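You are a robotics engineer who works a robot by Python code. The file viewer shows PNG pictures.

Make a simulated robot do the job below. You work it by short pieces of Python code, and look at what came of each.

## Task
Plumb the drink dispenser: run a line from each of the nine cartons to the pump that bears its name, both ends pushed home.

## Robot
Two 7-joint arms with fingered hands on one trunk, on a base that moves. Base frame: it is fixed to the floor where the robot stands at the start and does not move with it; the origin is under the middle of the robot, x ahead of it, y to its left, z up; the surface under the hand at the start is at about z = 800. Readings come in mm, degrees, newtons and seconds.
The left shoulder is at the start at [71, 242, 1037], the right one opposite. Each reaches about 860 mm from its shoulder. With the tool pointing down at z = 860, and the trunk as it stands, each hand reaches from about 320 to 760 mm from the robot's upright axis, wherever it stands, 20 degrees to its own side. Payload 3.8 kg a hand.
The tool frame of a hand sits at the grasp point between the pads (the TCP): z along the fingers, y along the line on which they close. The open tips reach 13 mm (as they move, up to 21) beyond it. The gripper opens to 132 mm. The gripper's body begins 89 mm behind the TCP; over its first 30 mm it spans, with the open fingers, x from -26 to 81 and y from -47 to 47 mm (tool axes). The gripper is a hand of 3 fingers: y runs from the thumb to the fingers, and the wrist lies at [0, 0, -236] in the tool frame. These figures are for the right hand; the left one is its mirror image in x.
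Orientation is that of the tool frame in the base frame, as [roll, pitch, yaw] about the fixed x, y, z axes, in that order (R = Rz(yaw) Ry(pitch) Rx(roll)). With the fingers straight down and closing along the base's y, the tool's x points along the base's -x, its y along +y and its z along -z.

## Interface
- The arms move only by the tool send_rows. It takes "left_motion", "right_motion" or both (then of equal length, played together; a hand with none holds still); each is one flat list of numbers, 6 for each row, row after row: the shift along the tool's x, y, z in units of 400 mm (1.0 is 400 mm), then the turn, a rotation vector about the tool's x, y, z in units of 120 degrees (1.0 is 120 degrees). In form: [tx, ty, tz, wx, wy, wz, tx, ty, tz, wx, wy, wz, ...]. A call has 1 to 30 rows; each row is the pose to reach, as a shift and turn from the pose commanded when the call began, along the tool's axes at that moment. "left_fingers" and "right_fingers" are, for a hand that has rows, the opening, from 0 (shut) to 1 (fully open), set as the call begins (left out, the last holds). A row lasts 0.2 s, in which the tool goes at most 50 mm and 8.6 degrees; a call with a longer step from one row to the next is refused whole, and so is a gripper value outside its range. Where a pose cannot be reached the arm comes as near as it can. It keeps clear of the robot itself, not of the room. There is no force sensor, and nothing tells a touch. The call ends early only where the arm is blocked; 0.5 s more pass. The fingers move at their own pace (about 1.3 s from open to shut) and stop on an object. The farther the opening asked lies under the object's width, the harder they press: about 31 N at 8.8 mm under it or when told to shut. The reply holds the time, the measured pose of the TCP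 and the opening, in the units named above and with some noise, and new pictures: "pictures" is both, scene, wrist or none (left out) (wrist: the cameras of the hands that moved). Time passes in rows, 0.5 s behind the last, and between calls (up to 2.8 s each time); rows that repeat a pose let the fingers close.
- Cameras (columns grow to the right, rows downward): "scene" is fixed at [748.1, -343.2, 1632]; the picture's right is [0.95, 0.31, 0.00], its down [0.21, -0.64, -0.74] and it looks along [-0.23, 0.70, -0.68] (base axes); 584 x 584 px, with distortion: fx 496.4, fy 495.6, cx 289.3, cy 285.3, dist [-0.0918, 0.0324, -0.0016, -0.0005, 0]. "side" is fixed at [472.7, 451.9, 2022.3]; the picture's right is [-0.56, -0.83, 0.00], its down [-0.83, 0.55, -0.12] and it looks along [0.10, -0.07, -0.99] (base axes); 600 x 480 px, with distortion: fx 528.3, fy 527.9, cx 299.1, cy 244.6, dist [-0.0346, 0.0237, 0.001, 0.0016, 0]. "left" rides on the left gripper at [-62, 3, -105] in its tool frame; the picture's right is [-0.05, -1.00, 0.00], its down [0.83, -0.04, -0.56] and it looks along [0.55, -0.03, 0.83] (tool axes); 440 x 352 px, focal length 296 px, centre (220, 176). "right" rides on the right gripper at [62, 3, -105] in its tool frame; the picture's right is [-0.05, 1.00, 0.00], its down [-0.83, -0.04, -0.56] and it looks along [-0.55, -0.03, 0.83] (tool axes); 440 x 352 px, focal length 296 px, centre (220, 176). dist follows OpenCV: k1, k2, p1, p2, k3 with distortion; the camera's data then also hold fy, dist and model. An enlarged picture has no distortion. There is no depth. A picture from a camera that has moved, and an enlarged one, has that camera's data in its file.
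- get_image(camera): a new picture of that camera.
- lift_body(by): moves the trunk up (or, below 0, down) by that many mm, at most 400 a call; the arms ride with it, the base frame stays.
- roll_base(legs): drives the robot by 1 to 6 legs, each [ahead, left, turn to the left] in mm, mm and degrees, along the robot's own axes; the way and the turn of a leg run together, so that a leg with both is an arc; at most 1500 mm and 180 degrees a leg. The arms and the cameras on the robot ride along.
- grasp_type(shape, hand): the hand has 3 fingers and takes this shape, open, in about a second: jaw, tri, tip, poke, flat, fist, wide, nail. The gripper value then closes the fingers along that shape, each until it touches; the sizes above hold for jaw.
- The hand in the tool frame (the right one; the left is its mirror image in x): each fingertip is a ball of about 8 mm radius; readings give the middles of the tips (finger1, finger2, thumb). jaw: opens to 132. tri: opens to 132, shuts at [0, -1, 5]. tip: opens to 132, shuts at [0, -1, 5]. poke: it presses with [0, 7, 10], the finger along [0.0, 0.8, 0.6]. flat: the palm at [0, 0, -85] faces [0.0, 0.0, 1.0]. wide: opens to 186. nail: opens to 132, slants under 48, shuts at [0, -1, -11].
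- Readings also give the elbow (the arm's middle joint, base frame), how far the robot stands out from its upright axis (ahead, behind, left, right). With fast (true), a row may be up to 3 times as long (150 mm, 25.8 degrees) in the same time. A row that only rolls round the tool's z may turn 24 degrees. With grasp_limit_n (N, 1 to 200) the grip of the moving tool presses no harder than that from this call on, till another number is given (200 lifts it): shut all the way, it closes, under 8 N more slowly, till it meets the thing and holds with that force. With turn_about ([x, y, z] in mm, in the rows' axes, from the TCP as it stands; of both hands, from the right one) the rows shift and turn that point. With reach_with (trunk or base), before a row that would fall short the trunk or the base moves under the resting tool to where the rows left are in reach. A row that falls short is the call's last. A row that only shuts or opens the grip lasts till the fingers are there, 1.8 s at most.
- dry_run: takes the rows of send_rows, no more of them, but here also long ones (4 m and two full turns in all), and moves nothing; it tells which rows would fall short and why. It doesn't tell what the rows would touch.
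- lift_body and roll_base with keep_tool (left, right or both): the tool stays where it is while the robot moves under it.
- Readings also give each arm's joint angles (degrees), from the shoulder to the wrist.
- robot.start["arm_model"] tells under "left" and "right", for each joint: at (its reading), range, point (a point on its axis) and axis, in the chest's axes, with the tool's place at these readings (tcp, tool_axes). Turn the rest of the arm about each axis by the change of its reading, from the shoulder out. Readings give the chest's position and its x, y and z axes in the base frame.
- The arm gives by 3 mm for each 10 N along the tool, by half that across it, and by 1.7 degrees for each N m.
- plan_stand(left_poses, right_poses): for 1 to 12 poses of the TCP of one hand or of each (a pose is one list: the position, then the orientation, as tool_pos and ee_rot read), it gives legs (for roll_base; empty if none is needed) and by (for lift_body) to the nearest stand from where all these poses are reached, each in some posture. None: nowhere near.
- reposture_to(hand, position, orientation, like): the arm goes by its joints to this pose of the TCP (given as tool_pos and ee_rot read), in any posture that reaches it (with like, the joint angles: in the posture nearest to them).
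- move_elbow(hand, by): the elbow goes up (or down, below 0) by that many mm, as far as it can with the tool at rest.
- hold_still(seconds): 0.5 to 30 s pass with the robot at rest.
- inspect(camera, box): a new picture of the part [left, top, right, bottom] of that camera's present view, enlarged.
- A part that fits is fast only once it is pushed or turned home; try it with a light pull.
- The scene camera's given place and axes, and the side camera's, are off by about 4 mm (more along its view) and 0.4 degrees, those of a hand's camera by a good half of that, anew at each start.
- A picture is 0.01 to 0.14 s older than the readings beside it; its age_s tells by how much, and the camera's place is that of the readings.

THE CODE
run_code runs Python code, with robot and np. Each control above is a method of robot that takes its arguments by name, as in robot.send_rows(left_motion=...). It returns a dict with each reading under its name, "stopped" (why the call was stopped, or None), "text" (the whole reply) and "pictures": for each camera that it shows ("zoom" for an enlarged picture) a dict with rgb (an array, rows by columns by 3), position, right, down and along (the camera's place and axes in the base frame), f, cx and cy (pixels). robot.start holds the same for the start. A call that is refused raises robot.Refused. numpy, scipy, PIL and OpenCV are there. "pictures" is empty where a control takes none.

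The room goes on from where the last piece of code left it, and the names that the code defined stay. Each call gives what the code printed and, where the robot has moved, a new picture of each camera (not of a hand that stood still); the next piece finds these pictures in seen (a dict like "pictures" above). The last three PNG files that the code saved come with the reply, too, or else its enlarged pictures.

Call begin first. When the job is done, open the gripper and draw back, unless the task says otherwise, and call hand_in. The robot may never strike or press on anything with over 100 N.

Request:
begin()

```text
The code runs in /workdir/runs/start0.
t: 0.0
left_tool_pos: [341.8, 388.8, 987.2]
left_ee_rot: [180.0, 0.0, -180.0]
left_width: 132.0
left_shape: jaw
left_fingertips: [[-11.2, 74.2, 4.8], [12.4, 73.9, 5.5], [0.1, -75.3, 3.5]]
left_joint angles: [22.0, 98.0, 41.8, 120.5, -66.0, 115.2, -45.1]
left_elbow: [134.8, 555.3, 1085.5]
right_tool_pos: [436.1, 57.7, 986.5]
right_ee_rot: [-180.0, 0.0, -180.0]
right_width: 131.9
right_shape: jaw
right_fingertips: [[11.8, 74.6, 4.4], [-12.0, 73.7, 5.6], [0.5, -74.9, 3.0]]
right_joint angles: [122.1, 27.4, -50.3, 90.5, 95.1, -115.2, 1.8]
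right_elbow: [413.8, -212.5, 1093.4]
trunk travel left (down, up): [-350.0, 132.0]
robot x, y, heading: [-2.3, 1.0, 0.2]
stands out: [493.0, 280.0, 623.0, 302.0]
chest position: [45.6, -0.6, 1049.0]
chest axes: [[0.874, 0.0, -0.4859], [0.0, 1.0, 0.0], [0.4859, 0.0, 0.874]]
at 0 s; pictures: scene, right, left, side
```

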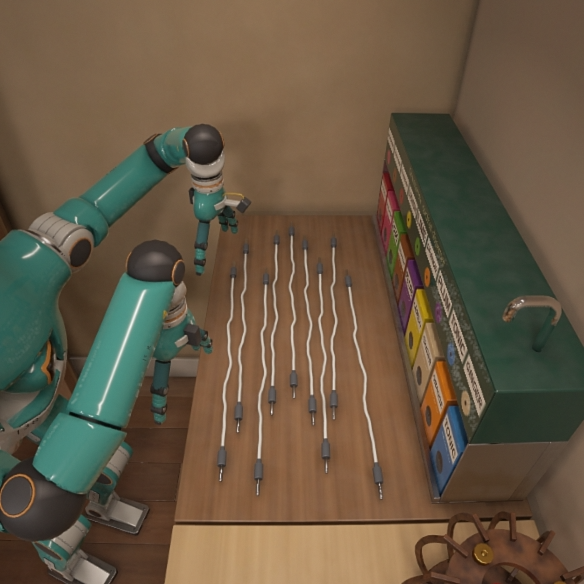

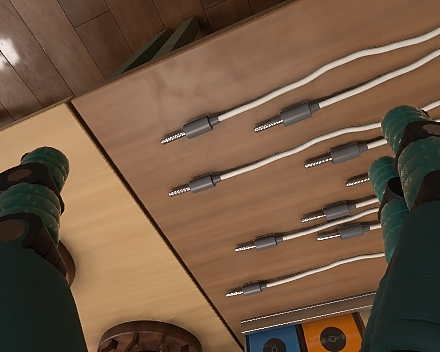

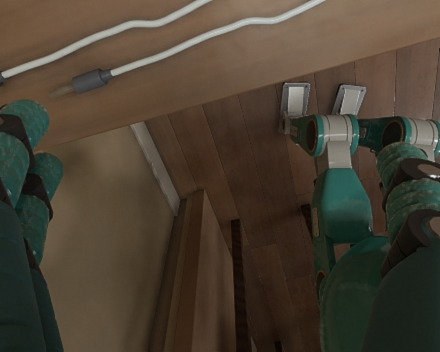

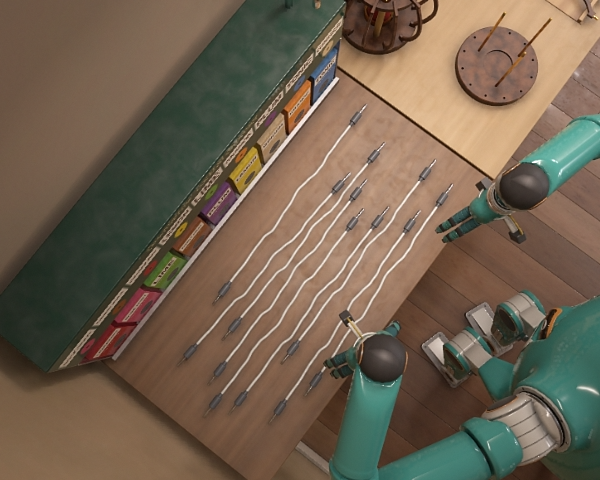

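```python
print(robot.start.keys())
print(robot.start['text'])
for k,v in robot.start['pictures'].items():
    print(k,{a:b for a,b in v.items() if a!='rgb'})
print(robot.start['arm_model'])
import time
r=robot.inspect(camera='scene', box=[360,130,540,510])
print(r['text'])
r=robot.inspect(camera='side', box=[60,0,400,380])
r=robot.inspect(camera='scene', box=[200,210,400,510])
```

```text
dict_keys(['stopped', 'text', 't', 'left_tool_pos', 'left_ee_rot', 'left_width', 'left_shape', 'left_fingertips', 'left_joint angles', 'left_elbow', 'right_tool_pos', 'right_ee_rot', 'right_width', 'right_shape', 'right_fingertips', 'right_joint angles', 'right_elbow', 'trunk travel left (down, up)', 'robot x, y, heading', 'stands out', 'chest position', 'chest axes', 'pictures', 'arm_model'])
t: 0.0
left_tool_pos: [341.8, 388.8, 987.2]
left_ee_rot: [180.0, 0.0, -180.0]
left_width: 132.0
left_shape: jaw
left_fingertips: [[-11.2, 74.2, 4.8], [12.4, 73.9, 5.5], [0.1, -75.3, 3.5]]
left_joint angles: [22.0, 98.0, 41.8, 120.5, -66.0, 115.2, -45.1]
left_elbow: [134.8, 555.3, 1085.5]
right_tool_pos: [436.1, 57.7, 986.5]
right_ee_rot: [-180.0, 0.0, -180.0]
right_width: 131.9
right_shape: jaw
right_fingertips: [[11.8, 74.6, 4.4], [-12.0, 73.7, 5.6], [0.5, -74.9, 3.0]]
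right_joint angles: [122.1, 27.4, -50.3, 90.5, 95.1, -115.2, 1.8]
right_elbow: [413.8, -212.5, 1093.4]
trunk travel left (down, up): [-350.0, 132.0]
robot x, y, heading: [-2.3, 1.0, 0.2]
stands out: [493.0, 280.0, 623.0, 302.0]
chest position: [45.6, -0.6, 1049.0]
chest axes: [[0.874, 0.0, -0.4859], [0.0, 1.0, 0.0], [0.4859, 0.0, 0.874]]
scene {'position': array([ 748.1, -343.2, 1632. ]), 'right': array([0.9499, 0.3127, 0.    ]), 'down': array([ 0.2114, -0.6422, -0.7368]), 'along': array([-0.2304,  0.6998, -0.6761]), 'f': 496.4, 'cx': 289.3, 'cy': 285.3, 'fy': 495.6, 'dist': array([-0.0918,  0.0324, -0.0016, -0.0005,  0.    ]), 'model': 'radial', 'age_s': 0.045}
right {'position': array([ 373.1,   61.8, 1092.7]), 'right': array([ 5.250e-02,  9.986e-01, -4.000e-04]), 'down': array([ 0.8306, -0.0435,  0.5551]), 'along': array([ 0.5544, -0.0295, -0.8318]), 'f': 296.0, 'cx': 220.0, 'cy': 176.0, 'age_s': 0.032}
left {'position': array([ 403.5,  392.2, 1091.6]), 'right': array([ 5.190e-02, -9.987e-01, -8.000e-04]), 'down': array([-0.8306, -0.0436,  0.5552]), 'along': array([-0.5544, -0.0282, -0.8317]), 'f': 296.0, 'cx': 220.0, 'cy': 176.0, 'age_s': 0.021}
side {'position': array([ 472.7,  451.9, 2022.3]), 'right': array([-0.5556, -0.8314,  0.    ]), 'down': array([-0.8252,  0.5515, -0.1222]), 'along': array([ 0.1016, -0.0679, -0.9925]), 'f': 528.3, 'cx': 299.1, 'cy': 244.6, 'fy': 527.9, 'dist': array([-0.0346,  0.0237,  0.001 ,  0.0016,  0.    ]), 'model': 'radial', 'age_s': 0.044}
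{'left': {'at': [21.96, 97.98, 41.8, 120.48, -65.96, 115.16, -45.07], 'range': [[-66.0, 170.0], [-23.0, 147.0], [-147.0, 147.0], [2.0, 144.0], [-164.0, 164.0], [-115.0, 115.0], [-172.0, 172.0]], 'point': [[20.0, 173.9, 0.0], [27.6, 242.5, 1.4], [33.4, 337.9, 15.9], [60.1, 555.9, 75.8], [102.0, 517.8, 157.9], [173.5, 388.4, 296.1], [200.2, 388.4, 248.0]], 'axis': [[0.0, -0.9553, -0.2955], [0.9275, -0.1105, 0.3572], [-0.0598, -0.9869, -0.15], [0.8934, 0.0141, -0.4491], [-0.3534, 0.6393, -0.683], [0.6173, 0.7079, 0.3432], [-0.4859, 0.0, 0.874]], 'slides': [False, False, False, False, False, False, False], 'tcp': [288.3, 388.4, 89.5], 'tool_axes': [[-0.874, 0.0001, -0.4859], [0.0001, 1.0, 0.0], [0.4859, 0.0, -0.874]]}, 'right': {'at': [122.13, 27.37, -50.28, 90.46, 95.13, -115.16, 1.8], 'range': [[-66.0, 170.0], [-23.0, 147.0], [-147.0, 147.0], [2.0, 144.0], [-164.0, 164.0], [-115.0, 115.0], [-172.0, 172.0]], 'point': [[20.0, -173.9, 0.0], [37.3, -233.7, 29.9], [117.9, -235.0, 83.3], [299.3, -211.5, 218.7], [301.9, -125.5, 269.2], [255.1, 57.5, 341.6], [281.8, 57.5, 293.5]], 'axis': [[0.0, -0.9553, 0.2955], [0.5319, -0.2502, -0.809], [0.8335, -0.0142, 0.5524], [-0.5048, -0.4261, 0.7508], [-0.2314, 0.9047, 0.3578], [0.8735, 0.0312, 0.4859], [0.4861, 0.0, -0.8739]], 'slides': [False, False, False, False, False, False, False], 'tcp': [370.0, 57.5, 135.0], 'tool_axes': [[-0.8739, 0.0002, -0.4861], [0.0002, 1.0, 0.0001], [0.4861, 0.0, -0.8739]]}}
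1.48 times; it has an f, cx and cy of its own
at 0 s; pictures: 002_zoom.png, 003_zoom.png, 004_zoom.png
```

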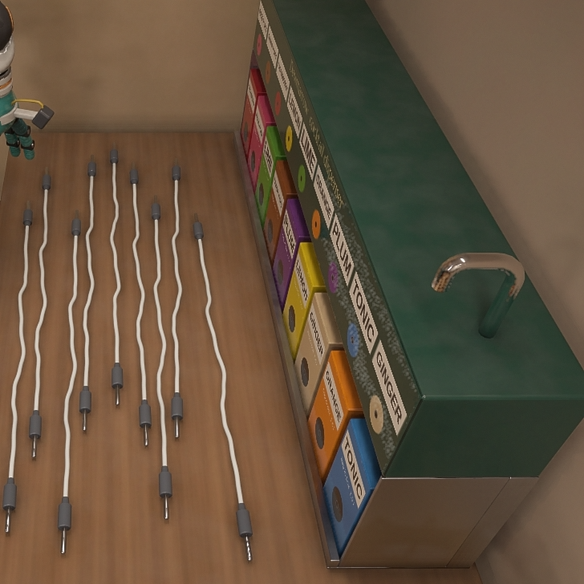

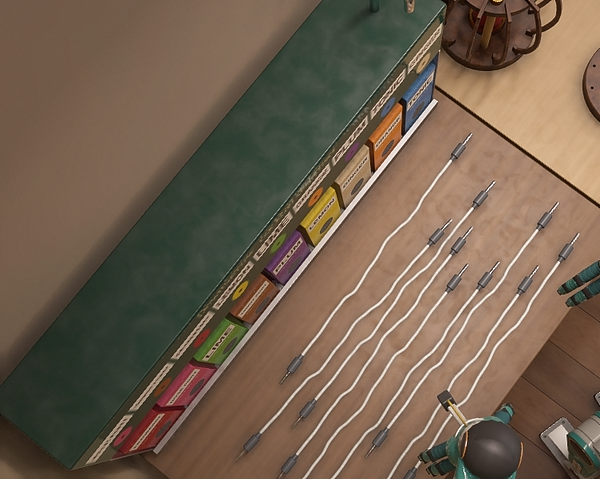

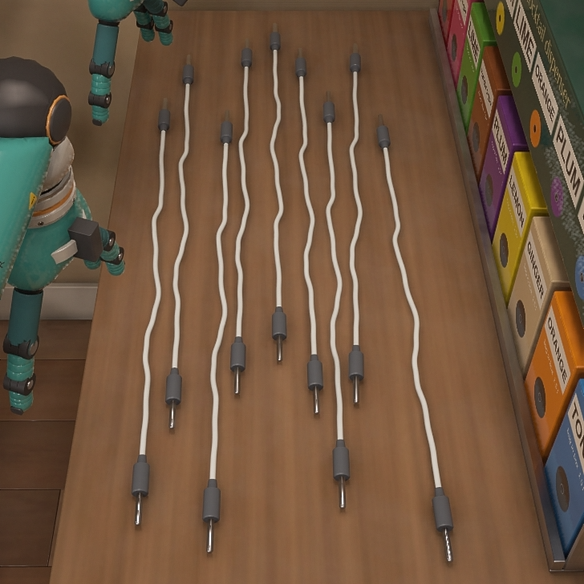

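```python
import cv2, numpy as np
from PIL import Image, ImageDraw
from scipy.spatial.transform import Rotation as Rot
np.set_printoptions(precision=2, suppress=True, linewidth=160)
def ray(cam, uv):
    u,v=uv
    fx=cam['f']; fy=cam.get('fy',fx)
    if cam.get('dist') is not None and np.any(np.abs(cam['dist'])>0):
        K=np.array([[fx,0,cam['cx']],[0,fy,cam['cy']],[0,0,1.]])
        p=cv2.undistortPoints(np.array([[[u,v]]],float),K,np.array(cam['dist'],float))[0,0]
    else: p=[(u-cam['cx'])/fx,(v-cam['cy'])/fy]
    d=np.array(cam['right'])*p[0]+np.array(cam['down'])*p[1]+np.array(cam['along'])
    return np.array(cam['position'],float), d/np.linalg.norm(d)
def proj(cam,P):
    P=np.atleast_2d(np.array(P,float))-cam['position']
    x=P@cam['right'];y=P@cam['down'];z=P@cam['along']
    x=x/z;y=y/z
    if cam.get('dist') is not None:
        k1,k2,p1,p2,k3=cam['dist']; r2=x*x+y*y
        f=1+k1*r2+k2*r2**2+k3*r2**3
        x,y=x*f+2*p1*x*y+p2*(r2+2*x*x), y*f+p1*(r2+2*y*y)+2*p2*x*y
    return np.squeeze(np.stack([cam['f']*x+cam['cx'],cam.get('fy',cam['f'])*y+cam['cy']],-1))
def onplane(cam,uv,p0,n):
    o,d=ray(cam,uv); n=np.array(n,float)
    return o+d*((np.array(p0)-o)@n)/(d@n)
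def onz(cam,uv,z): return onplane(cam,uv,[0,0,z],[0,0,1])
def tri(obs):
    A=np.zeros((3,3));b=np.zeros(3)
    rs=[ray(c,uv) for c,uv in obs]
    for o,d in rs:
        M=np.eye(3)-np.outer(d,d);A+=M;b+=M@o
    P=np.linalg.solve(A,b)
    return P,[float(np.linalg.norm(np.cross(P-o,d))) for o,d in rs]
S=robot.start['pictures']
sc,sd=S['scene'],S['side']
for name,a,b in [('plug1',(378,474),(357,118)),('plugfront',(222,457),(442,198)),('plug2',(259,469),(426,172)),('farplug',(349,280),(223,291)),('tray corner',(434,501),(337,79)),('topcorner',(502,390),(345,5)),('top far',(391,114),(50,372)),('tablecorner',(173,522),(494,179))]:
    print(name,tri([(sc,a),(sd,b)]))
```

```text
plug1 (array([770.1 ,  86.85, 818.28]), [1.4639793732010074, 1.4639793732008706])
plugfront (array([500.68,  32.15, 819.33]), [1.7515290806891537, 1.7515290806891652])
plug2 (array([571.78,  29.12, 824.44]), [1.3435147453214655, 1.3435147453215717])
farplug (array([603.59, 573.15, 809.74]), [1.0742058719739647, 1.0742058719741883])
tray corner (array([874.01,  69.87, 815.24]), [5.452883025956202, 5.452883025955934])
topcorner (array([ 885.77,   77.04, 1127.98]), [1.807437588154265, 1.8074375881543512])
top far (array([ 618.1 ,  857.89, 1124.44]), [0.04640521639181568, 0.0464052163917279])
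tablecorner (array([469.94, -98.59, 813.85]), [1.7695848327304922, 1.7695848327305366])
at 0 s; pictures: none, as the robot has not moved
```

```python
TH=np.radians(18.9)
def setW(th):
    global TH,RW,U,V,Z
    TH=th; RW=Rot.from_euler('z',TH).as_matrix(); U,V,Z=RW[:,0],RW[:,1],RW[:,2]
setW(TH)
def W(p): return np.array(p,float)@RW      # base -> work
def B(p): return np.array(p,float)@RW.T    # work -> base
def ortho(cam,z,ur,vr,s=1.0,grid=50):
    us=np.arange(ur[1],ur[0],-1/s); vs=np.arange(vr[1],vr[0],-1/s)
    uu,vv=np.meshgrid(us,vs,indexing='ij')
    P=B(np.stack([uu,vv,np.full_like(uu,z)],-1).reshape(-1,3))
    px=proj(cam,P).reshape(len(us),len(vs),2).astype(np.float32)
    im=cv2.remap(cam['rgb'],px[...,0],px[...,1],cv2.INTER_CUBIC)
    im=np.ascontiguousarray(im)
    if grid:
        for u in np.arange(np.ceil(ur[0]/grid)*grid,ur[1],grid):
            y=int((ur[1]-u)*s); cv2.line(im,(0,y),(12,y),(255,255,0),1); cv2.putText(im,str(int(u)),(14,y+4),0,0.35,(255,255,0),1)
        for v in np.arange(np.ceil(vr[0]/grid)*grid,vr[1],grid):
            x=int((vr[1]-v)*s); cv2.line(im,(x,0),(x,12),(255,255,0),1); cv2.putText(im,str(int(v)),(x-10,24),0,0.35,(255,255,0),1)
    return im
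def save(im,name): Image.fromarray(im).save(name)
save(ortho(sd,818,(0,1100),(-400,900),0.8),'o1.png')
save(ortho(sc,818,(0,1100),(-400,900),0.8),'o2.png')
for p in [(247,216),(374,216),(173,522),(535,520)]: print(W(onz(sc,p,810)))
for p in [(170,377),(190,377)]: print(W(onz(sc,p,0)))
```

```text
[488.22 627.29 810.  ]
[856.65 623.63 810.  ]
[ 409.99 -244.01  810.  ]
[1008.13 -253.89  810.  ]
[124.93 662.98   0.  ]
[206.94 662.79   0.  ]
at 0 s; pictures: o1.png, o2.png
```

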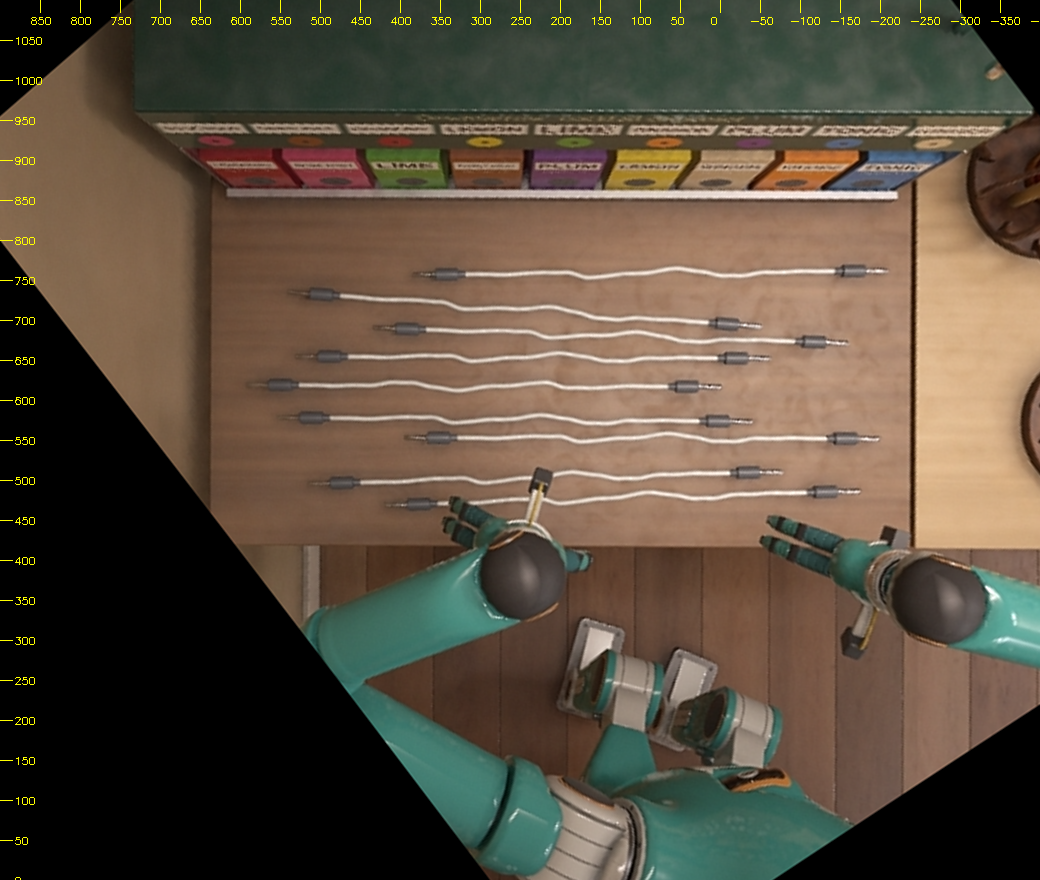

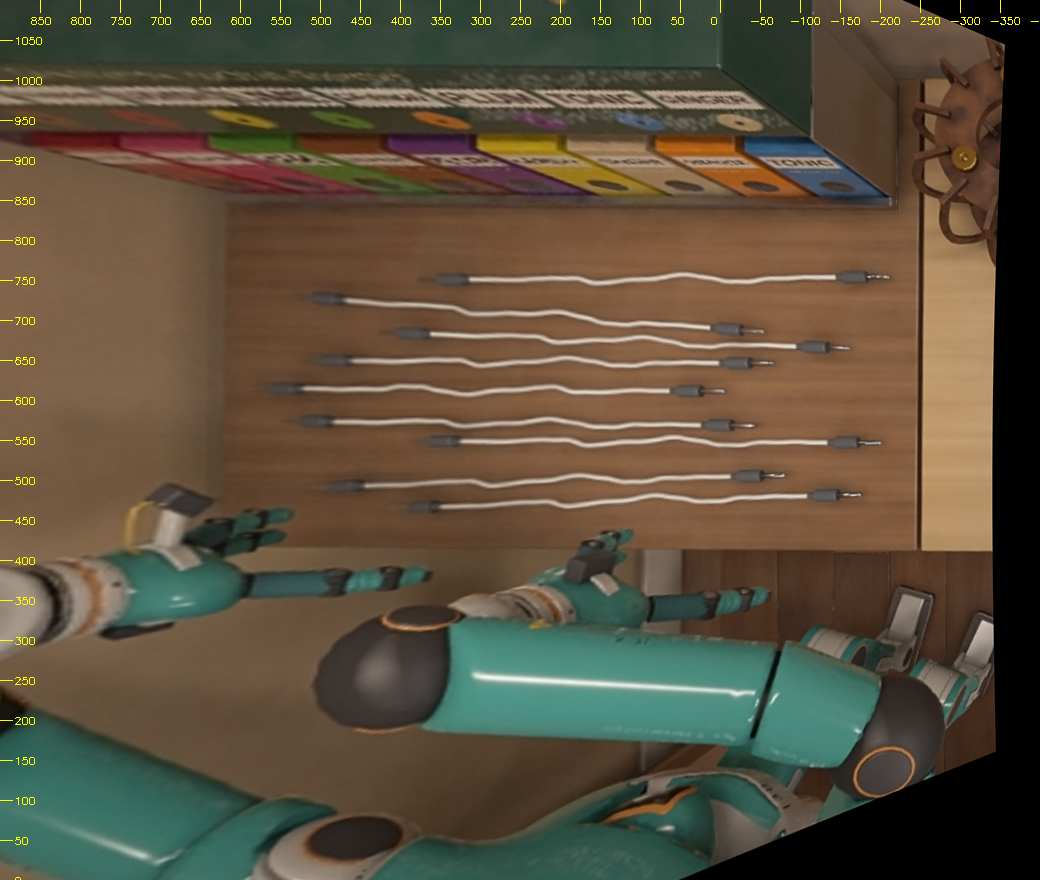

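```python
from scipy.optimize import least_squares
last={'r':robot.start}
def Rof(r,h): return Rot.from_euler('xyz',r[h+'_ee_rot'],degrees=True).as_matrix()
def meas(h,r=None):
    r=r or last['r']; return np.array(r[h+'_tool_pos'],float),Rof(r,h)
cmd={h:meas(h) for h in ('left','right')}
def sync(*hs):
    for h in hs or ('left','right'): cmd[h]=meas(h)
def upd(r):
    if 'right_tool_pos' in r: last['r']=r
    return r
AM=robot.start['arm_model']
def fk(h,q,chest=None):
    m=AM[h]; R=np.eye(3); t=np.zeros(3); pts=[]
    for i in range(7):
        p=np.array(m['point'][i]);a=np.array(m['axis'][i]);a=a/np.linalg.norm(a)
        pts.append(R@p+t)
        Ri=Rot.from_rotvec(a*np.radians(q[i]-m['at'][i])).as_matrix()
        t=R@(p-Ri@p)+t; R=R@Ri
    P=R@np.array(m['tcp'])+t; Rt=R@np.array(m['tool_axes']).T
    if chest is None: chest=getchest()
    cp,cR=chest
    return cp+cR@P,cR@Rt,np.array(pts)@cR.T+cp
def getchest(r=None):
    r=r or last['r']; return np.array(r['chest position']),np.array(r['chest axes']).T
for h in ('left','right'):
    P,R,pts=fk(h,last['r'][h+'_joint angles']); print(h,P,R,pts)
def ori(h,psi,alpha,camtop=False,roll=0):
    # psi: yaw of the plug axis in the work frame; alpha: lean of the tool from straight down toward it
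    a=B([np.cos(np.radians(psi)),np.sin(np.radians(psi)),0]); al=np.radians(alpha)
    z=a*np.sin(al)-Z*np.cos(al); c=a*np.cos(al)+Z*np.sin(al)
    if not camtop: c=-c
    x=c if h=='right' else -c
    R=np.stack([x,np.cross(z,x),z],1)
    if roll: R=Rot.from_rotvec(a*np.radians(roll)).as_matrix()@R
    return R
def rows_for(h,poses,ref=None):
    P0,R0=ref or cmd[h]; out=[]
    for P,R in poses:
        out+=list(R0.T@(P-P0)/400)+list(np.degrees(Rot.from_matrix(R0.T@R).as_rotvec())/120)
    return [float(x) for x in out]
def interp(a,b,step=40,astep=7.5,n=None):
    (P0,R0),(P1,R1)=a,b
    rv=Rot.from_matrix(R0.T@R1).as_rotvec()
    n=n or int(max(1,np.ceil(np.linalg.norm(P1-P0)/step),np.ceil(np.degrees(np.linalg.norm(rv))/astep)))
    return [(P0+(P1-P0)*k/n,R0@Rot.from_rotvec(rv*k/n).as_matrix()) for k in range(1,n+1)]
def err(h):
    P,R=meas(h); return W(P-cmd[h][0]),np.degrees(np.linalg.norm(Rot.from_matrix(R.T@cmd[h][1]).as_rotvec()))
def play(h,poses,fingers=None,pictures='none',**kw):
    r=None
    for i in range(0,len(poses),30):
        ch=poses[i:i+30]; a={h+'_motion':rows_for(h,ch)}
        if fingers is not None: a[h+'_fingers']=float(fingers)
        r=upd(robot.send_rows(pictures=pictures if i+30>=len(poses) else 'none',**a,**kw))
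        cmd[h]=ch[-1]
        if r['stopped']:
            print('STOPPED',r['stopped'],'err',err(h)); sync(h); break
    return r
def move(h,P=None,R=None,step=40,astep=7.5,**kw):
    P=cmd[h][0] if P is None else np.array(P,float); R=cmd[h][1] if R is None else R
    return play(h,interp(cmd[h],(P,R),step,astep),**kw)
def status():
    r=last['r']
    print('t',r['t'],'base',r['robot x, y, heading'],'chest',r['chest position'],'trunk',r['trunk travel left (down, up)'],'out',r['stands out'])
    for h in ('left','right'):
        print(h,'W',W(r[h+'_tool_pos']),'rot',r[h+'_ee_rot'],'w',r[h+'_width'],'q',r[h+'_joint angles'],'elbowW',W(r[h+'_elbow']),'err',err(h))
status()
for top in (False,True):
    for al in (30,50,70):
        tg=(B([650,100,1000]),ori('right',0,al,top))
        r=robot.dry_run(right_motion=rows_for('right',interp(cmd['right'],tg,n=10)))
        print(top,al,r['text'])
```

```text
left [341.08 387.93 987.33] [[-1.  0.  0.]
 [ 0.  1.  0.]
 [-0.  0. -1.]] [[  63.08  173.3  1039.28]
 [  70.42  241.9  1036.81]
 [  82.55  337.29 1046.7 ]
 [ 135.01  555.27 1086.17]
 [ 211.47  517.11 1137.6 ]
 [ 340.98  387.6  1223.68]
 [ 340.98  387.68 1168.67]]
right [434.73  56.49 986.95] [[-1.  0.  0.]
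 [ 0.  1. -0.]
 [-0. -0. -1.]] [[  63.08 -174.5  1039.28]
 [  92.73 -234.3  1057.  ]
 [ 189.12 -235.66 1064.47]
 [ 413.48 -212.3  1094.58]
 [ 440.3  -126.28 1137.41]
 [ 434.59   56.75 1223.35]
 [ 434.58   56.69 1168.33]]
t 0.0 base [-2.3, 1.0, 0.2] chest [45.6, -0.6, 1049.0] trunk [-350.0, 132.0] out [493.0, 280.0, 623.0, 302.0]
left W [449.31 257.12 987.2 ] rot [180.0, 0.0, -180.0] w 132.0 q [22.0, 98.0, 41.8, 120.5, -66.0, 115.2, -45.1] elbowW [ 307.4  481.7 1085.5] err (array([0., 0., 0.]), np.float64(0.0))
right W [431.28 -86.67 986.5 ] rot [-180.0, 0.0, -180.0] w 131.9 q [122.1, 27.4, -50.3, 90.5, 95.1, -115.2, 1.8] elbowW [ 322.66 -335.08 1093.4 ] err (array([0., 0., 0.]), np.float64(0.0))
False 30 right hand would fall short: row 9, 10 (row 9: the arm is stretched; short by 3.0 mm and 0.0 degrees; no clear posture reaches the last pose from here; it does with the base 71.0 mm ahead and 71.0 to the left; it does with the tool turned by [24.0, -14.0, 11.0] degrees about the base axes; with reach_with the robot looks for a place from which the rows are in reach)
right fingertips at the last pose, as now bent (base frame): [[551.0, 372.0, 991.0], [570.0, 379.0, 1003.0], [608.0, 235.0, 997.0]]
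False 50 every row is in reach
right fingertips at the last pose, as now bent (base frame): [[555.0, 374.0, 988.0], [569.0, 379.0, 1007.0], [609.0, 235.0, 998.0]]
False 70 every row is in reach
right fingertips at the last pose, as now bent (base frame): [[559.0, 375.0, 988.0], [567.0, 378.0, 1010.0], [610.0, 235.0, 1000.0]]
True 30 right hand would fall short: row 10 (row 10: the arm is stretched; short by 16.0 mm and 8.0 degrees; no clear posture reaches the last pose from here; it does with the base 71.0 mm ahead and 71.0 to the left; it does with the tool turned by [24.0, -14.0, 11.0] degrees about the base axes; with reach_with the robot looks for a place from which the rows are in reach)
right fingertips at the last pose, as now bent (base frame): [[618.0, 239.0, 1003.0], [599.0, 232.0, 991.0], [560.0, 377.0, 997.0]]
True 50 every row is in reach
right fingertips at the last pose, as now bent (base frame): [[617.0, 239.0, 1007.0], [602.0, 234.0, 988.0], [561.0, 377.0, 998.0]]
True 70 every row is in reach
right fingertips at the last pose, as now bent (base frame): [[614.0, 238.0, 1010.0], [607.0, 235.0, 988.0], [561.0, 377.0, 1000.0]]
at 0 s; pictures: scene, side
```

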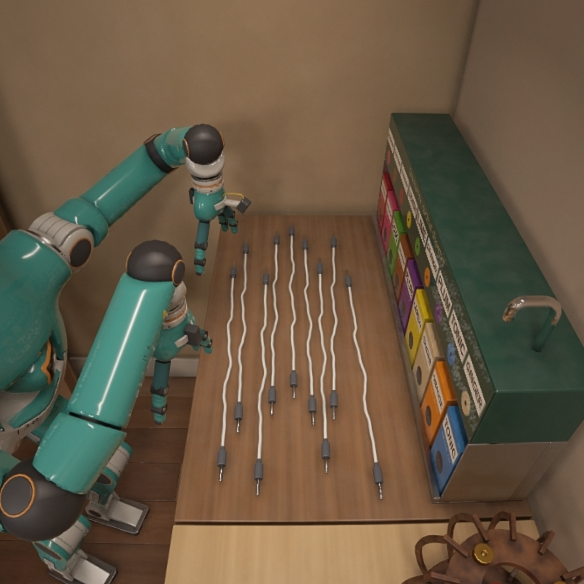

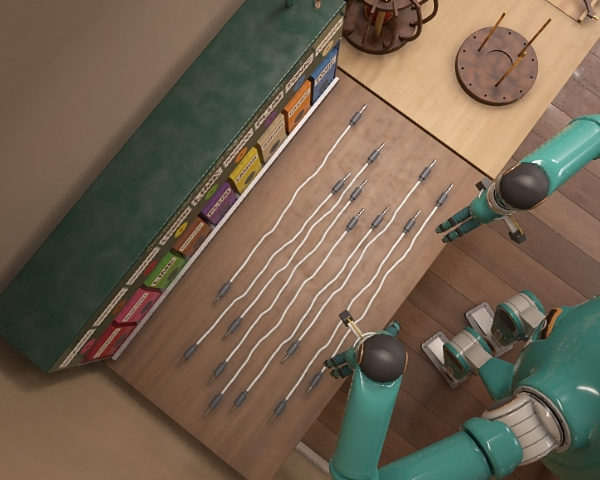

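```python
r=move('right',B([580,-20,990]),ori('right',0,52),pictures='wrist')
status()
views=[r['pictures']['right']]
def up(im,s=2,rot=True):
    im=cv2.resize(im,None,fx=s,fy=s,interpolation=cv2.INTER_CUBIC)
    return np.ascontiguousarray(im[::-1,::-1]) if rot else im
save(up(views[0]['rgb']),'a.png')
```

```text
t 2.1 base [-2.3, 1.0, 0.2] chest [45.6, 0.1, 1051.4] trunk [-350.0, 132.0] out [597.0, 280.0, 623.0, 301.0]
left W [449.37 257.   987.3 ] rot [180.0, 0.0, -180.0] w 132.0 q [21.5, 97.8, 41.5, 120.7, -66.3, 114.7, -45.2] elbowW [ 307.46  484.32 1087.5 ] err (array([ 0.06, -0.13,  0.1 ]), np.float64(0.0))
right W [581.34 -19.14 992.2 ] rot [-179.8, 52.0, -160.9] w 131.9 q [129.8, 25.5, -74.3, 97.7, 50.1, -83.9, -5.4] elbowW [ 323.63 -309.09 1128.2 ] err (array([1.34, 0.86, 2.2 ]), np.float64(0.13022720267496304))
at 2 s; pictures: scene, right, side, a.png
```

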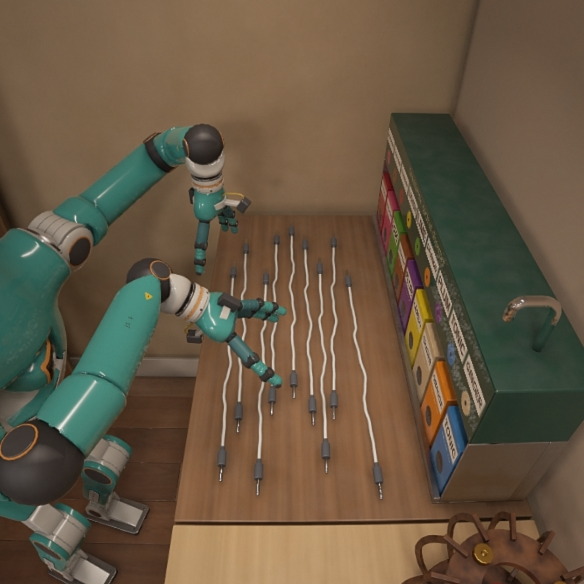

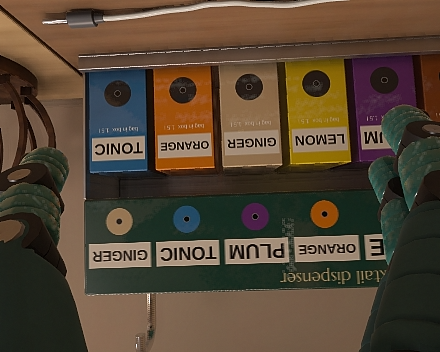

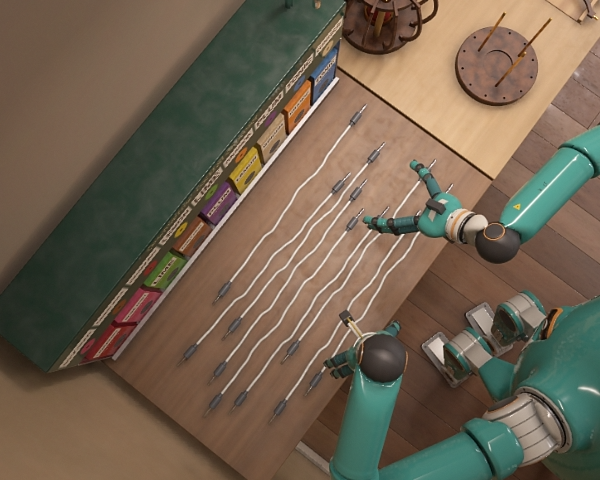

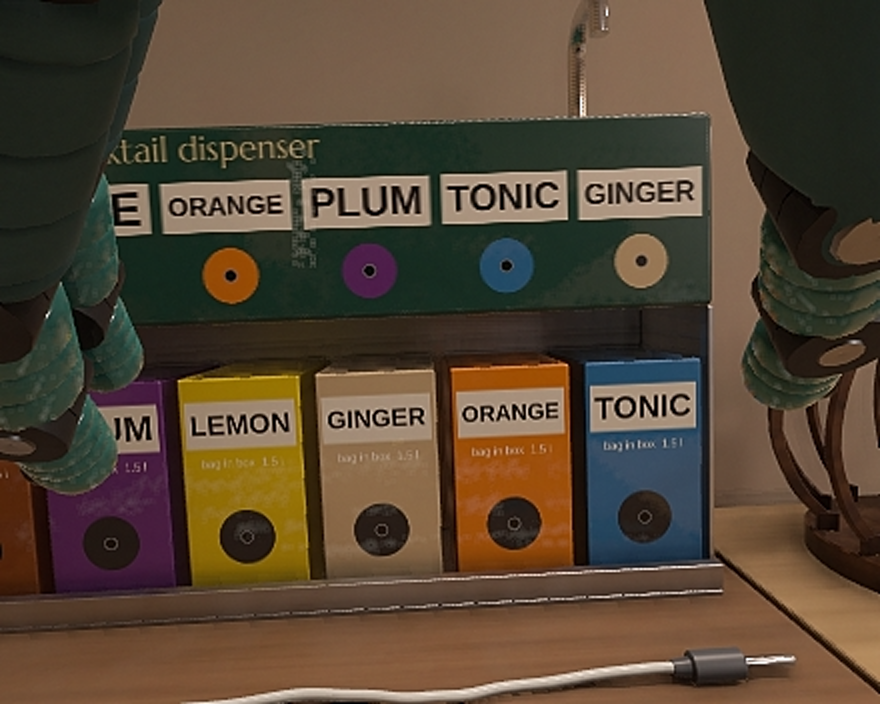

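```python
r=upd(robot.hold_still(seconds=1)); status()
def zoom(cam,c,half,asp=0.8):
    if cam in('left','right'): Wd,H=440,352
    elif cam=='scene': Wd,H=584,584
    else: Wd,H=600,480
    asp=H/Wd
    x0=int(round(np.clip(c[0]-half,0,Wd-2*half))); y0=int(round(np.clip(c[1]-half*asp,0,H-2*half*asp)))
    r=robot.inspect(camera=cam,box=[x0,y0,int(x0+2*half),int(round(y0+2*half*asp))])
    return r['pictures']['zoom']
z1=zoom('right',(183,91),35); z2=zoom('right',(186,219),35); z3=zoom('right',(75,20),40)
print({a:b for a,b in z1.items() if a!='rgb'}, z1['rgb'].shape)
```

```text
t 3.1 base [-2.3, 1.0, 0.2] chest [45.6, 0.1, 1051.3] trunk [-350.0, 132.0] out [597.0, 280.0, 623.0, 301.0]
left W [449.31 257.12 987.1 ] rot [180.0, 0.0, -180.0] w 132.0 q [21.5, 97.8, 41.5, 120.7, -66.3, 114.7, -45.2] elbowW [ 307.46  484.32 1087.5 ] err (array([ 0. ,  0. , -0.1]), np.float64(0.0))
right W [581.09 -19.58 991.8 ] rot [-179.9, 52.0, -161.0] w 131.9 q [129.8, 25.5, -74.3, 97.7, 50.1, -84.0, -5.4] elbowW [ 318.42 -307.31 1129.7 ] err (array([1.09, 0.42, 1.8 ]), np.float64(0.06511362350294476))
{'position': array([ 439.5,  133.6, 1007.6]), 'right': array([-0.29,  0.96,  0.04]), 'down': array([ 0.08, -0.01,  1.  ]), 'along': array([ 0.95,  0.3 , -0.08]), 'f': 1860.9, 'cx': 452.6, 'cy': 710.3, 'age_s': 0.035} (352, 440, 3)
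at 3 s; pictures: scene, side, 015_zoom.png, 016_zoom.png, 017_zoom.png
```

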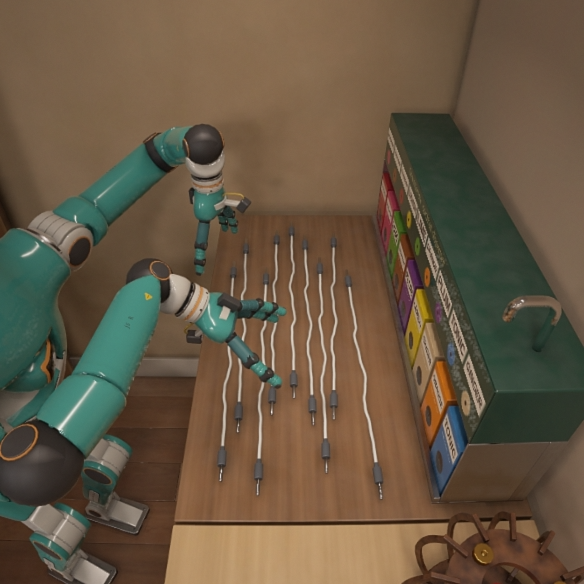

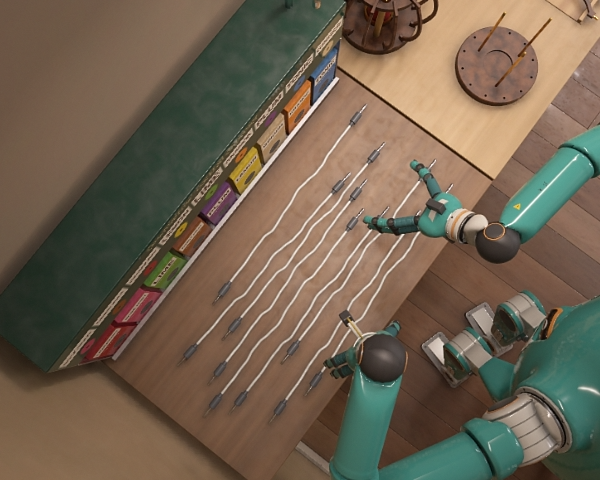

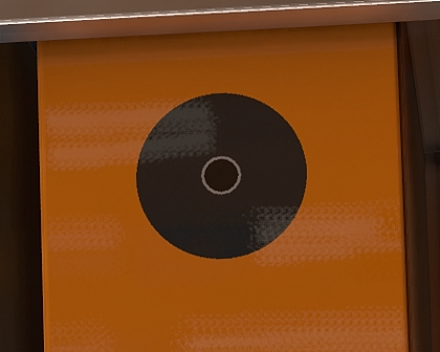

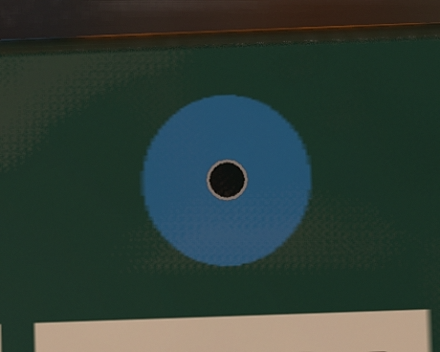

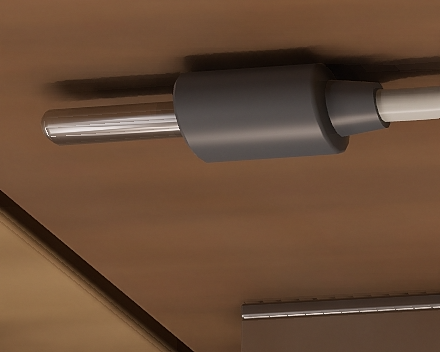

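```python
def grip(h,w,n=1,**kw):
    r=upd(robot.send_rows(**{h+'_motion':[0.]*6*n,h+'_fingers':float(np.clip(w/132,0,1))},**{'pictures':'none',**kw}))
    if r['stopped']: print('STOPPED',r['stopped'])
    return r
ims=[]
for sh in ('jaw','tri','tip','nail'):
    r=upd(robot.grasp_type(shape=sh,hand='right'))
    for w in (40,16):
        r=grip('right',w); print(sh,w,r['right_width'],r['right_fingertips'])
    c=B([580,-20,990])-cmd['right'][1][:,2]*50
    a=zoom('scene',proj(sc,c),50)['rgb']; b=zoom('side',proj(sd,c),55)['rgb']; d=robot.get_image(camera='right')['pictures']['right']['rgb']
    ims.append(np.hstack([cv2.resize(a,(400,400)),cv2.resize(b,(500,400)),cv2.resize(d,(500,400))]))
save(np.vstack(ims[:2]),'a.png');save(np.vstack(ims[2:]),'b.png')
```

```text
jaw 40 38.9 [[12.6, 27.4, 4.6], [-12.1, 27.0, 4.5], [-0.5, -29.3, 3.8]]
jaw 16 16.4 [[12.0, 13.5, 3.9], [-11.6, 13.5, 4.1], [-0.6, -15.2, 2.8]]
tri 40 35.4 [[11.6, 24.8, 4.9], [-11.6, 24.9, 4.6], [-0.1, -26.6, 3.8]]
tri 16 16.0 [[12.3, 13.9, 5.7], [-12.0, 13.8, 4.6], [-0.1, -13.7, 3.2]]
tip 40 38.6 [[12.4, 27.0, 4.6], [-11.3, 26.5, 5.4], [-0.5, -29.1, 3.8]]
tip 16 15.5 [[12.1, 14.5, 3.6], [-12.2, 13.8, 3.6], [-0.3, -13.4, 2.1]]
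nail 40 38.4 [[12.1, 25.9, -11.3], [-11.5, 26.0, -10.8], [-0.7, -28.0, -12.1]]
nail 16 15.3 [[12.7, 14.9, -10.8], [-12.0, 15.2, -11.2], [0.2, -16.6, -11.6]]
at 21 s; pictures: scene, right, side, a.png, b.png
```

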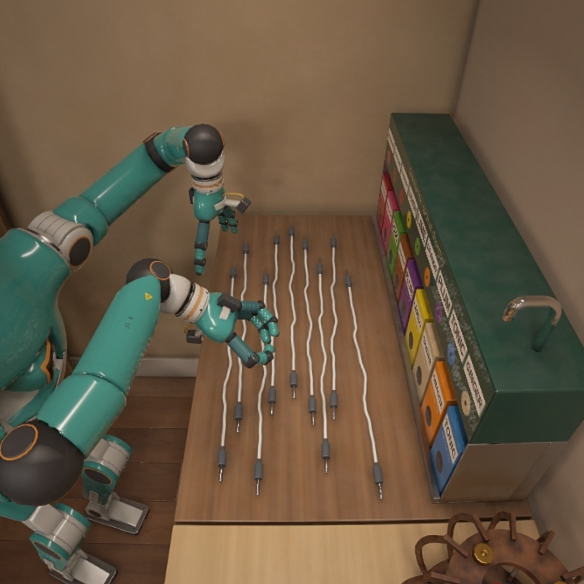

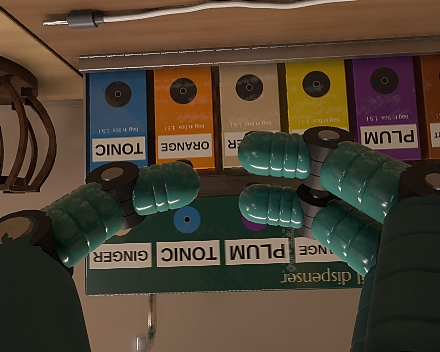

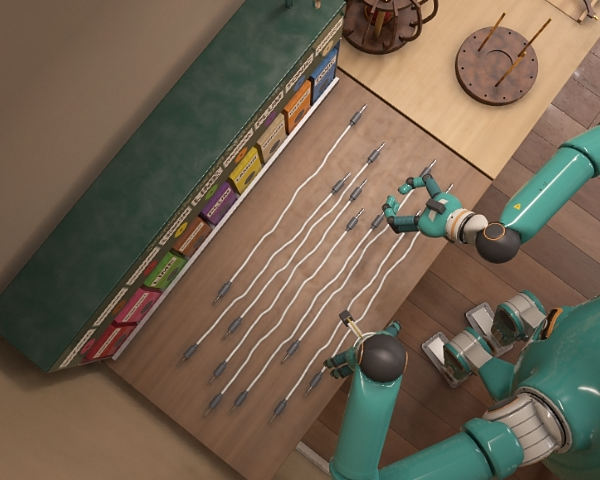

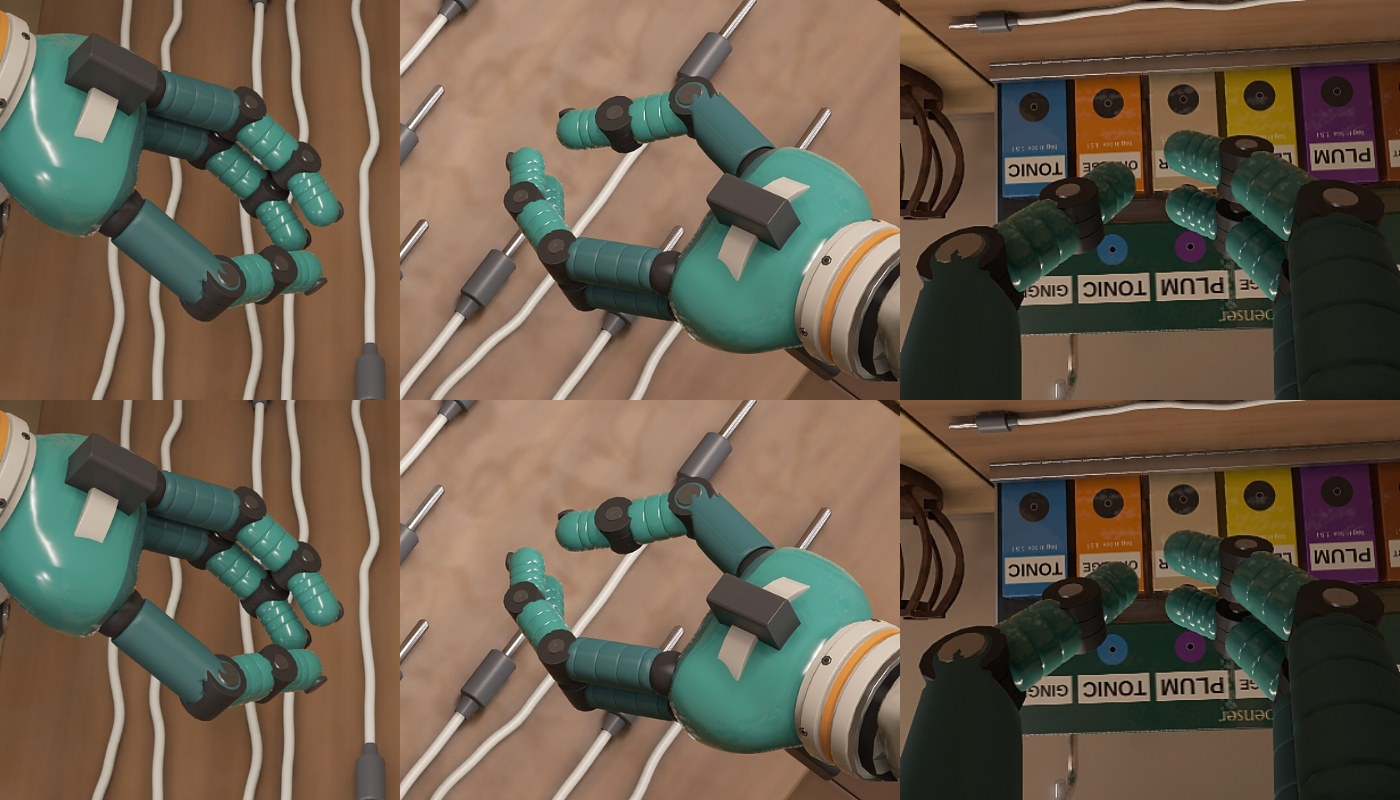

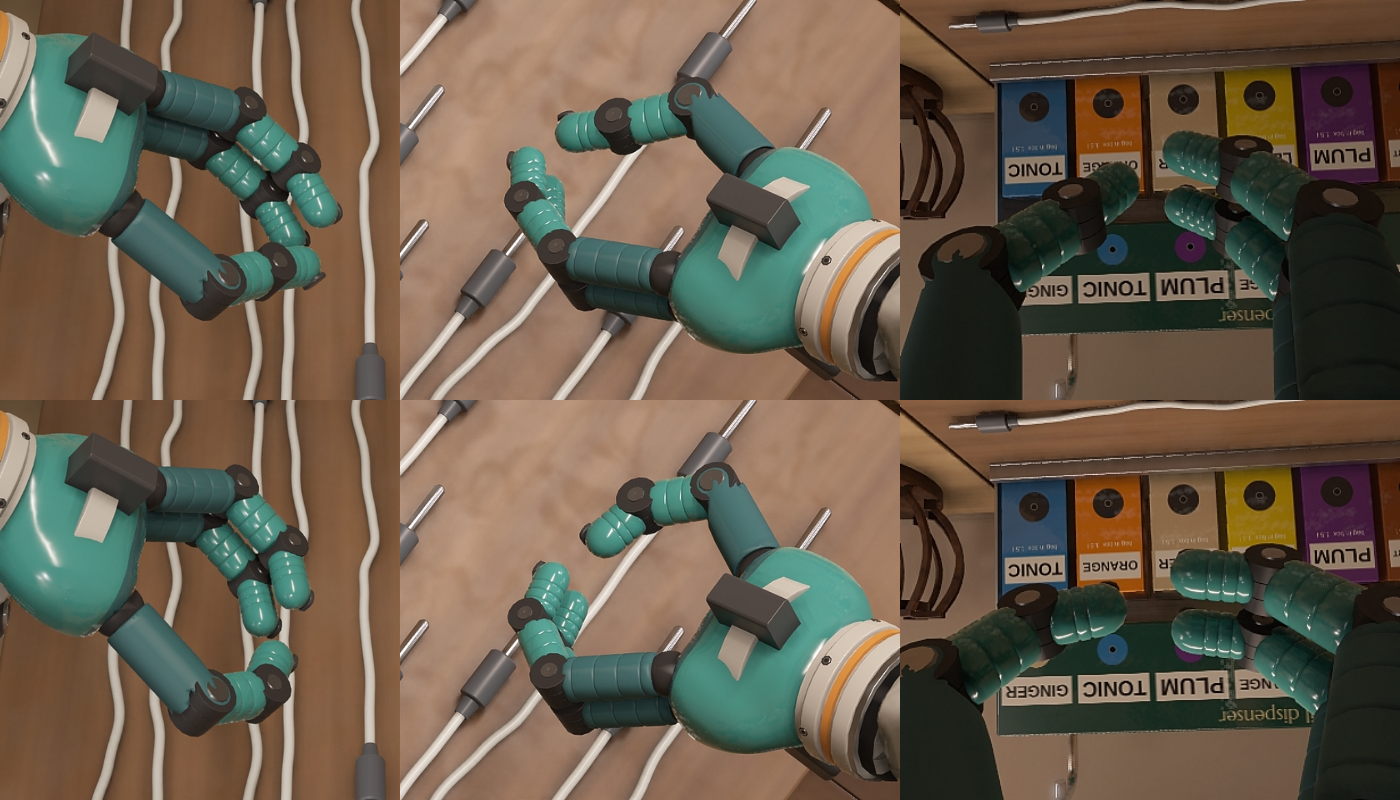

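```python
r=upd(robot.grasp_type(shape='jaw',hand='right'))
for q in ([29,0,0,10,0,0,0],[29,10,0,10,0,0,0],[29,15,0,30,0,0,0],[0,15,0,60,0,0,0],[0,20,0,90,0,0,0],[-20,20,0,90,0,0,0],[0,20,20,90,-66,60,-45]):
    P,R,pts=fk('left',q); print(q,'tcp',P,'z',R[:,2],'x',R[:,0],'elbow',pts[3],'wrist',pts[5])
for p in [(440,385),(425,340),(470,310),(482,303)]: print('foot',W(onz(sd,p,20)),onz(sd,p,20))
a=zoom('scene',(100,480),100); b=zoom('side',(480,340),110)
```

```text
[29, 0, 0, 10, 0, 0, 0] tcp [147.27 198.82 184.93] z [ 0.15 -0.06 -0.99] x [ 0.14  0.99 -0.04] elbow [ 95.45 226.63 716.46] wrist [111.48 212.88 418.13]
[29, 10, 0, 10, 0, 0, 0] tcp [168.67 345.85 192.27] z [ 0.18  0.11 -0.98] x [0.14 0.98 0.14] elbow [103.53 282.17 719.22] wrist [127.05 319.81 423.46]
[29, 15, 0, 30, 0, 0, 0] tcp [354.39 380.92 255.26] z [ 0.51  0.12 -0.85] x [0.14 0.96 0.22] elbow [107.58 309.54 724.26] wrist [233.99 352.39 456.63]
[0, 15, 0, 60, 0, 0, 0] tcp [194.97 402.32 291.24] z [ 0.53  0.13 -0.84] x [0.12 0.97 0.23] elbow [-61.06 326.47 754.57] wrist [ 70.59 371.67 489.86]
[0, 20, 0, 90, 0, 0, 0] tcp [397.5  363.52 480.34] z [ 0.88  0.   -0.48] x [0.16 0.94 0.3 ] elbow [-56.99 353.29 761.98] wrist [190.37 363.47 594.18]
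[-20, 20, 0, 90, 0, 0, 0] tcp [177.86 413.84 415.47] z [ 0.67  0.1  -0.74] x [0.18 0.94 0.29] elbow [-156.3   350.18  828.1 ] wrist [ 20.42 389.9  590.12]
[0, 20, 20, 90, -66, 60, -45] tcp [360.28 312.95 580.95] z [ 0.71 -0.66 -0.24] x [-0.18 -0.5   0.85] elbow [-56.87 362.8  765.86] wrist [191.55 468.59 637.25]
foot [  9.77 178.9   20.  ] [-48.71 172.42  20.  ]
foot [150.58  78.85  20.  ] [116.92 123.37  20.  ]
foot [  80.46 -114.76   20.  ] [113.29 -82.51  20.  ]
foot [  59.37 -163.83   20.  ] [ 109.23 -135.76   20.  ]
at 22 s; pictures: scene, right, side, 045_zoom.png, 046_zoom.png
```

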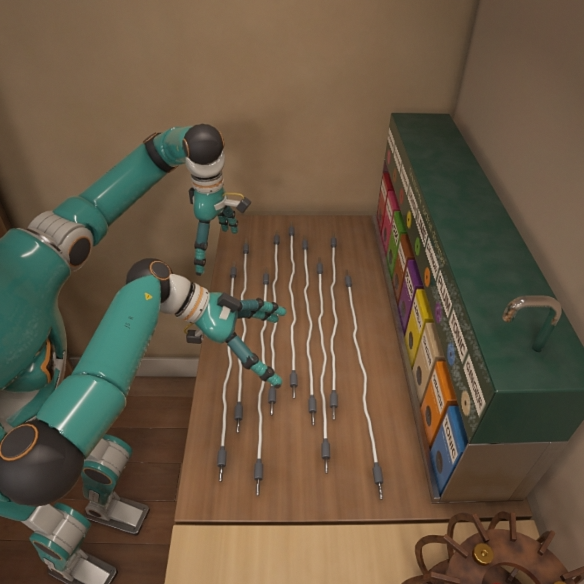

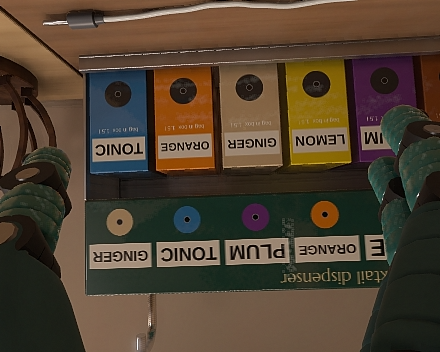

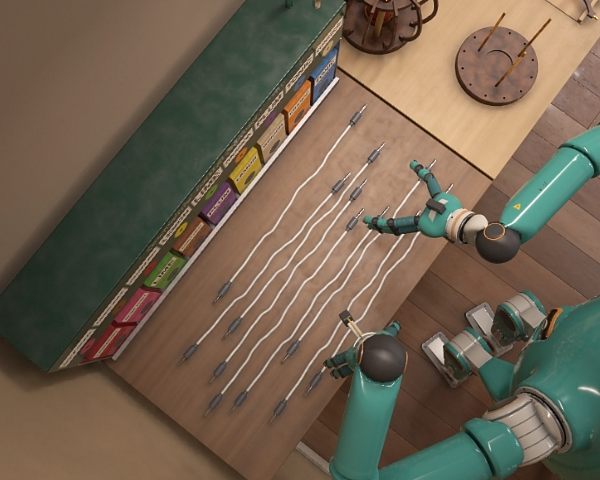

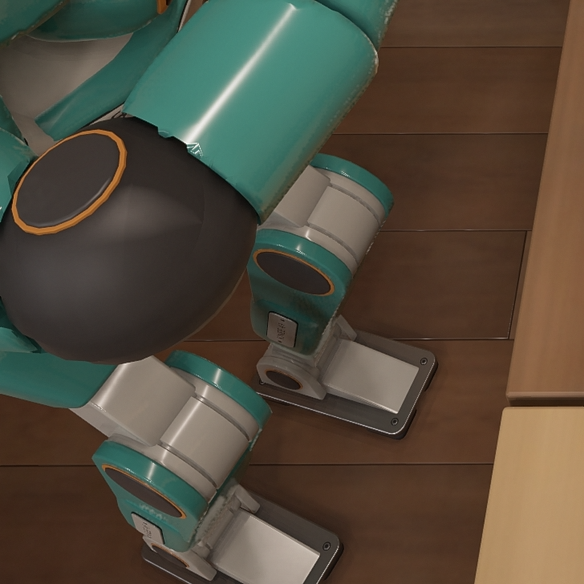

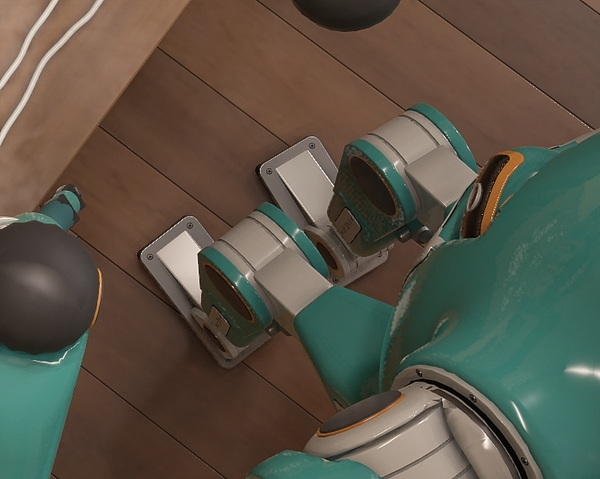

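```python
lc=S['left']
r=robot.get_image(camera='left'); lc=r['pictures']['left']
save(up(lc['rgb'],2.5,False),'a.png')
save(ortho(lc,0,(-900,600),(-300,900),0.6,100),'b.png')
for p in [(232,220),(240,220),(178,213),(147,125),(243,345)]: print(p,W(onz(lc,p,0)))
```

```text
(232, 220) [-458.08  455.64    0.  ]
(240, 220) [-468.85  417.77    0.  ]
(178, 213) [-342.84  695.48    0.  ]
(147, 125) [122.5  653.35   0.  ]
(243, 345) [-1636.01   681.83     0.  ]
at 22 s; pictures: a.png, b.png
```

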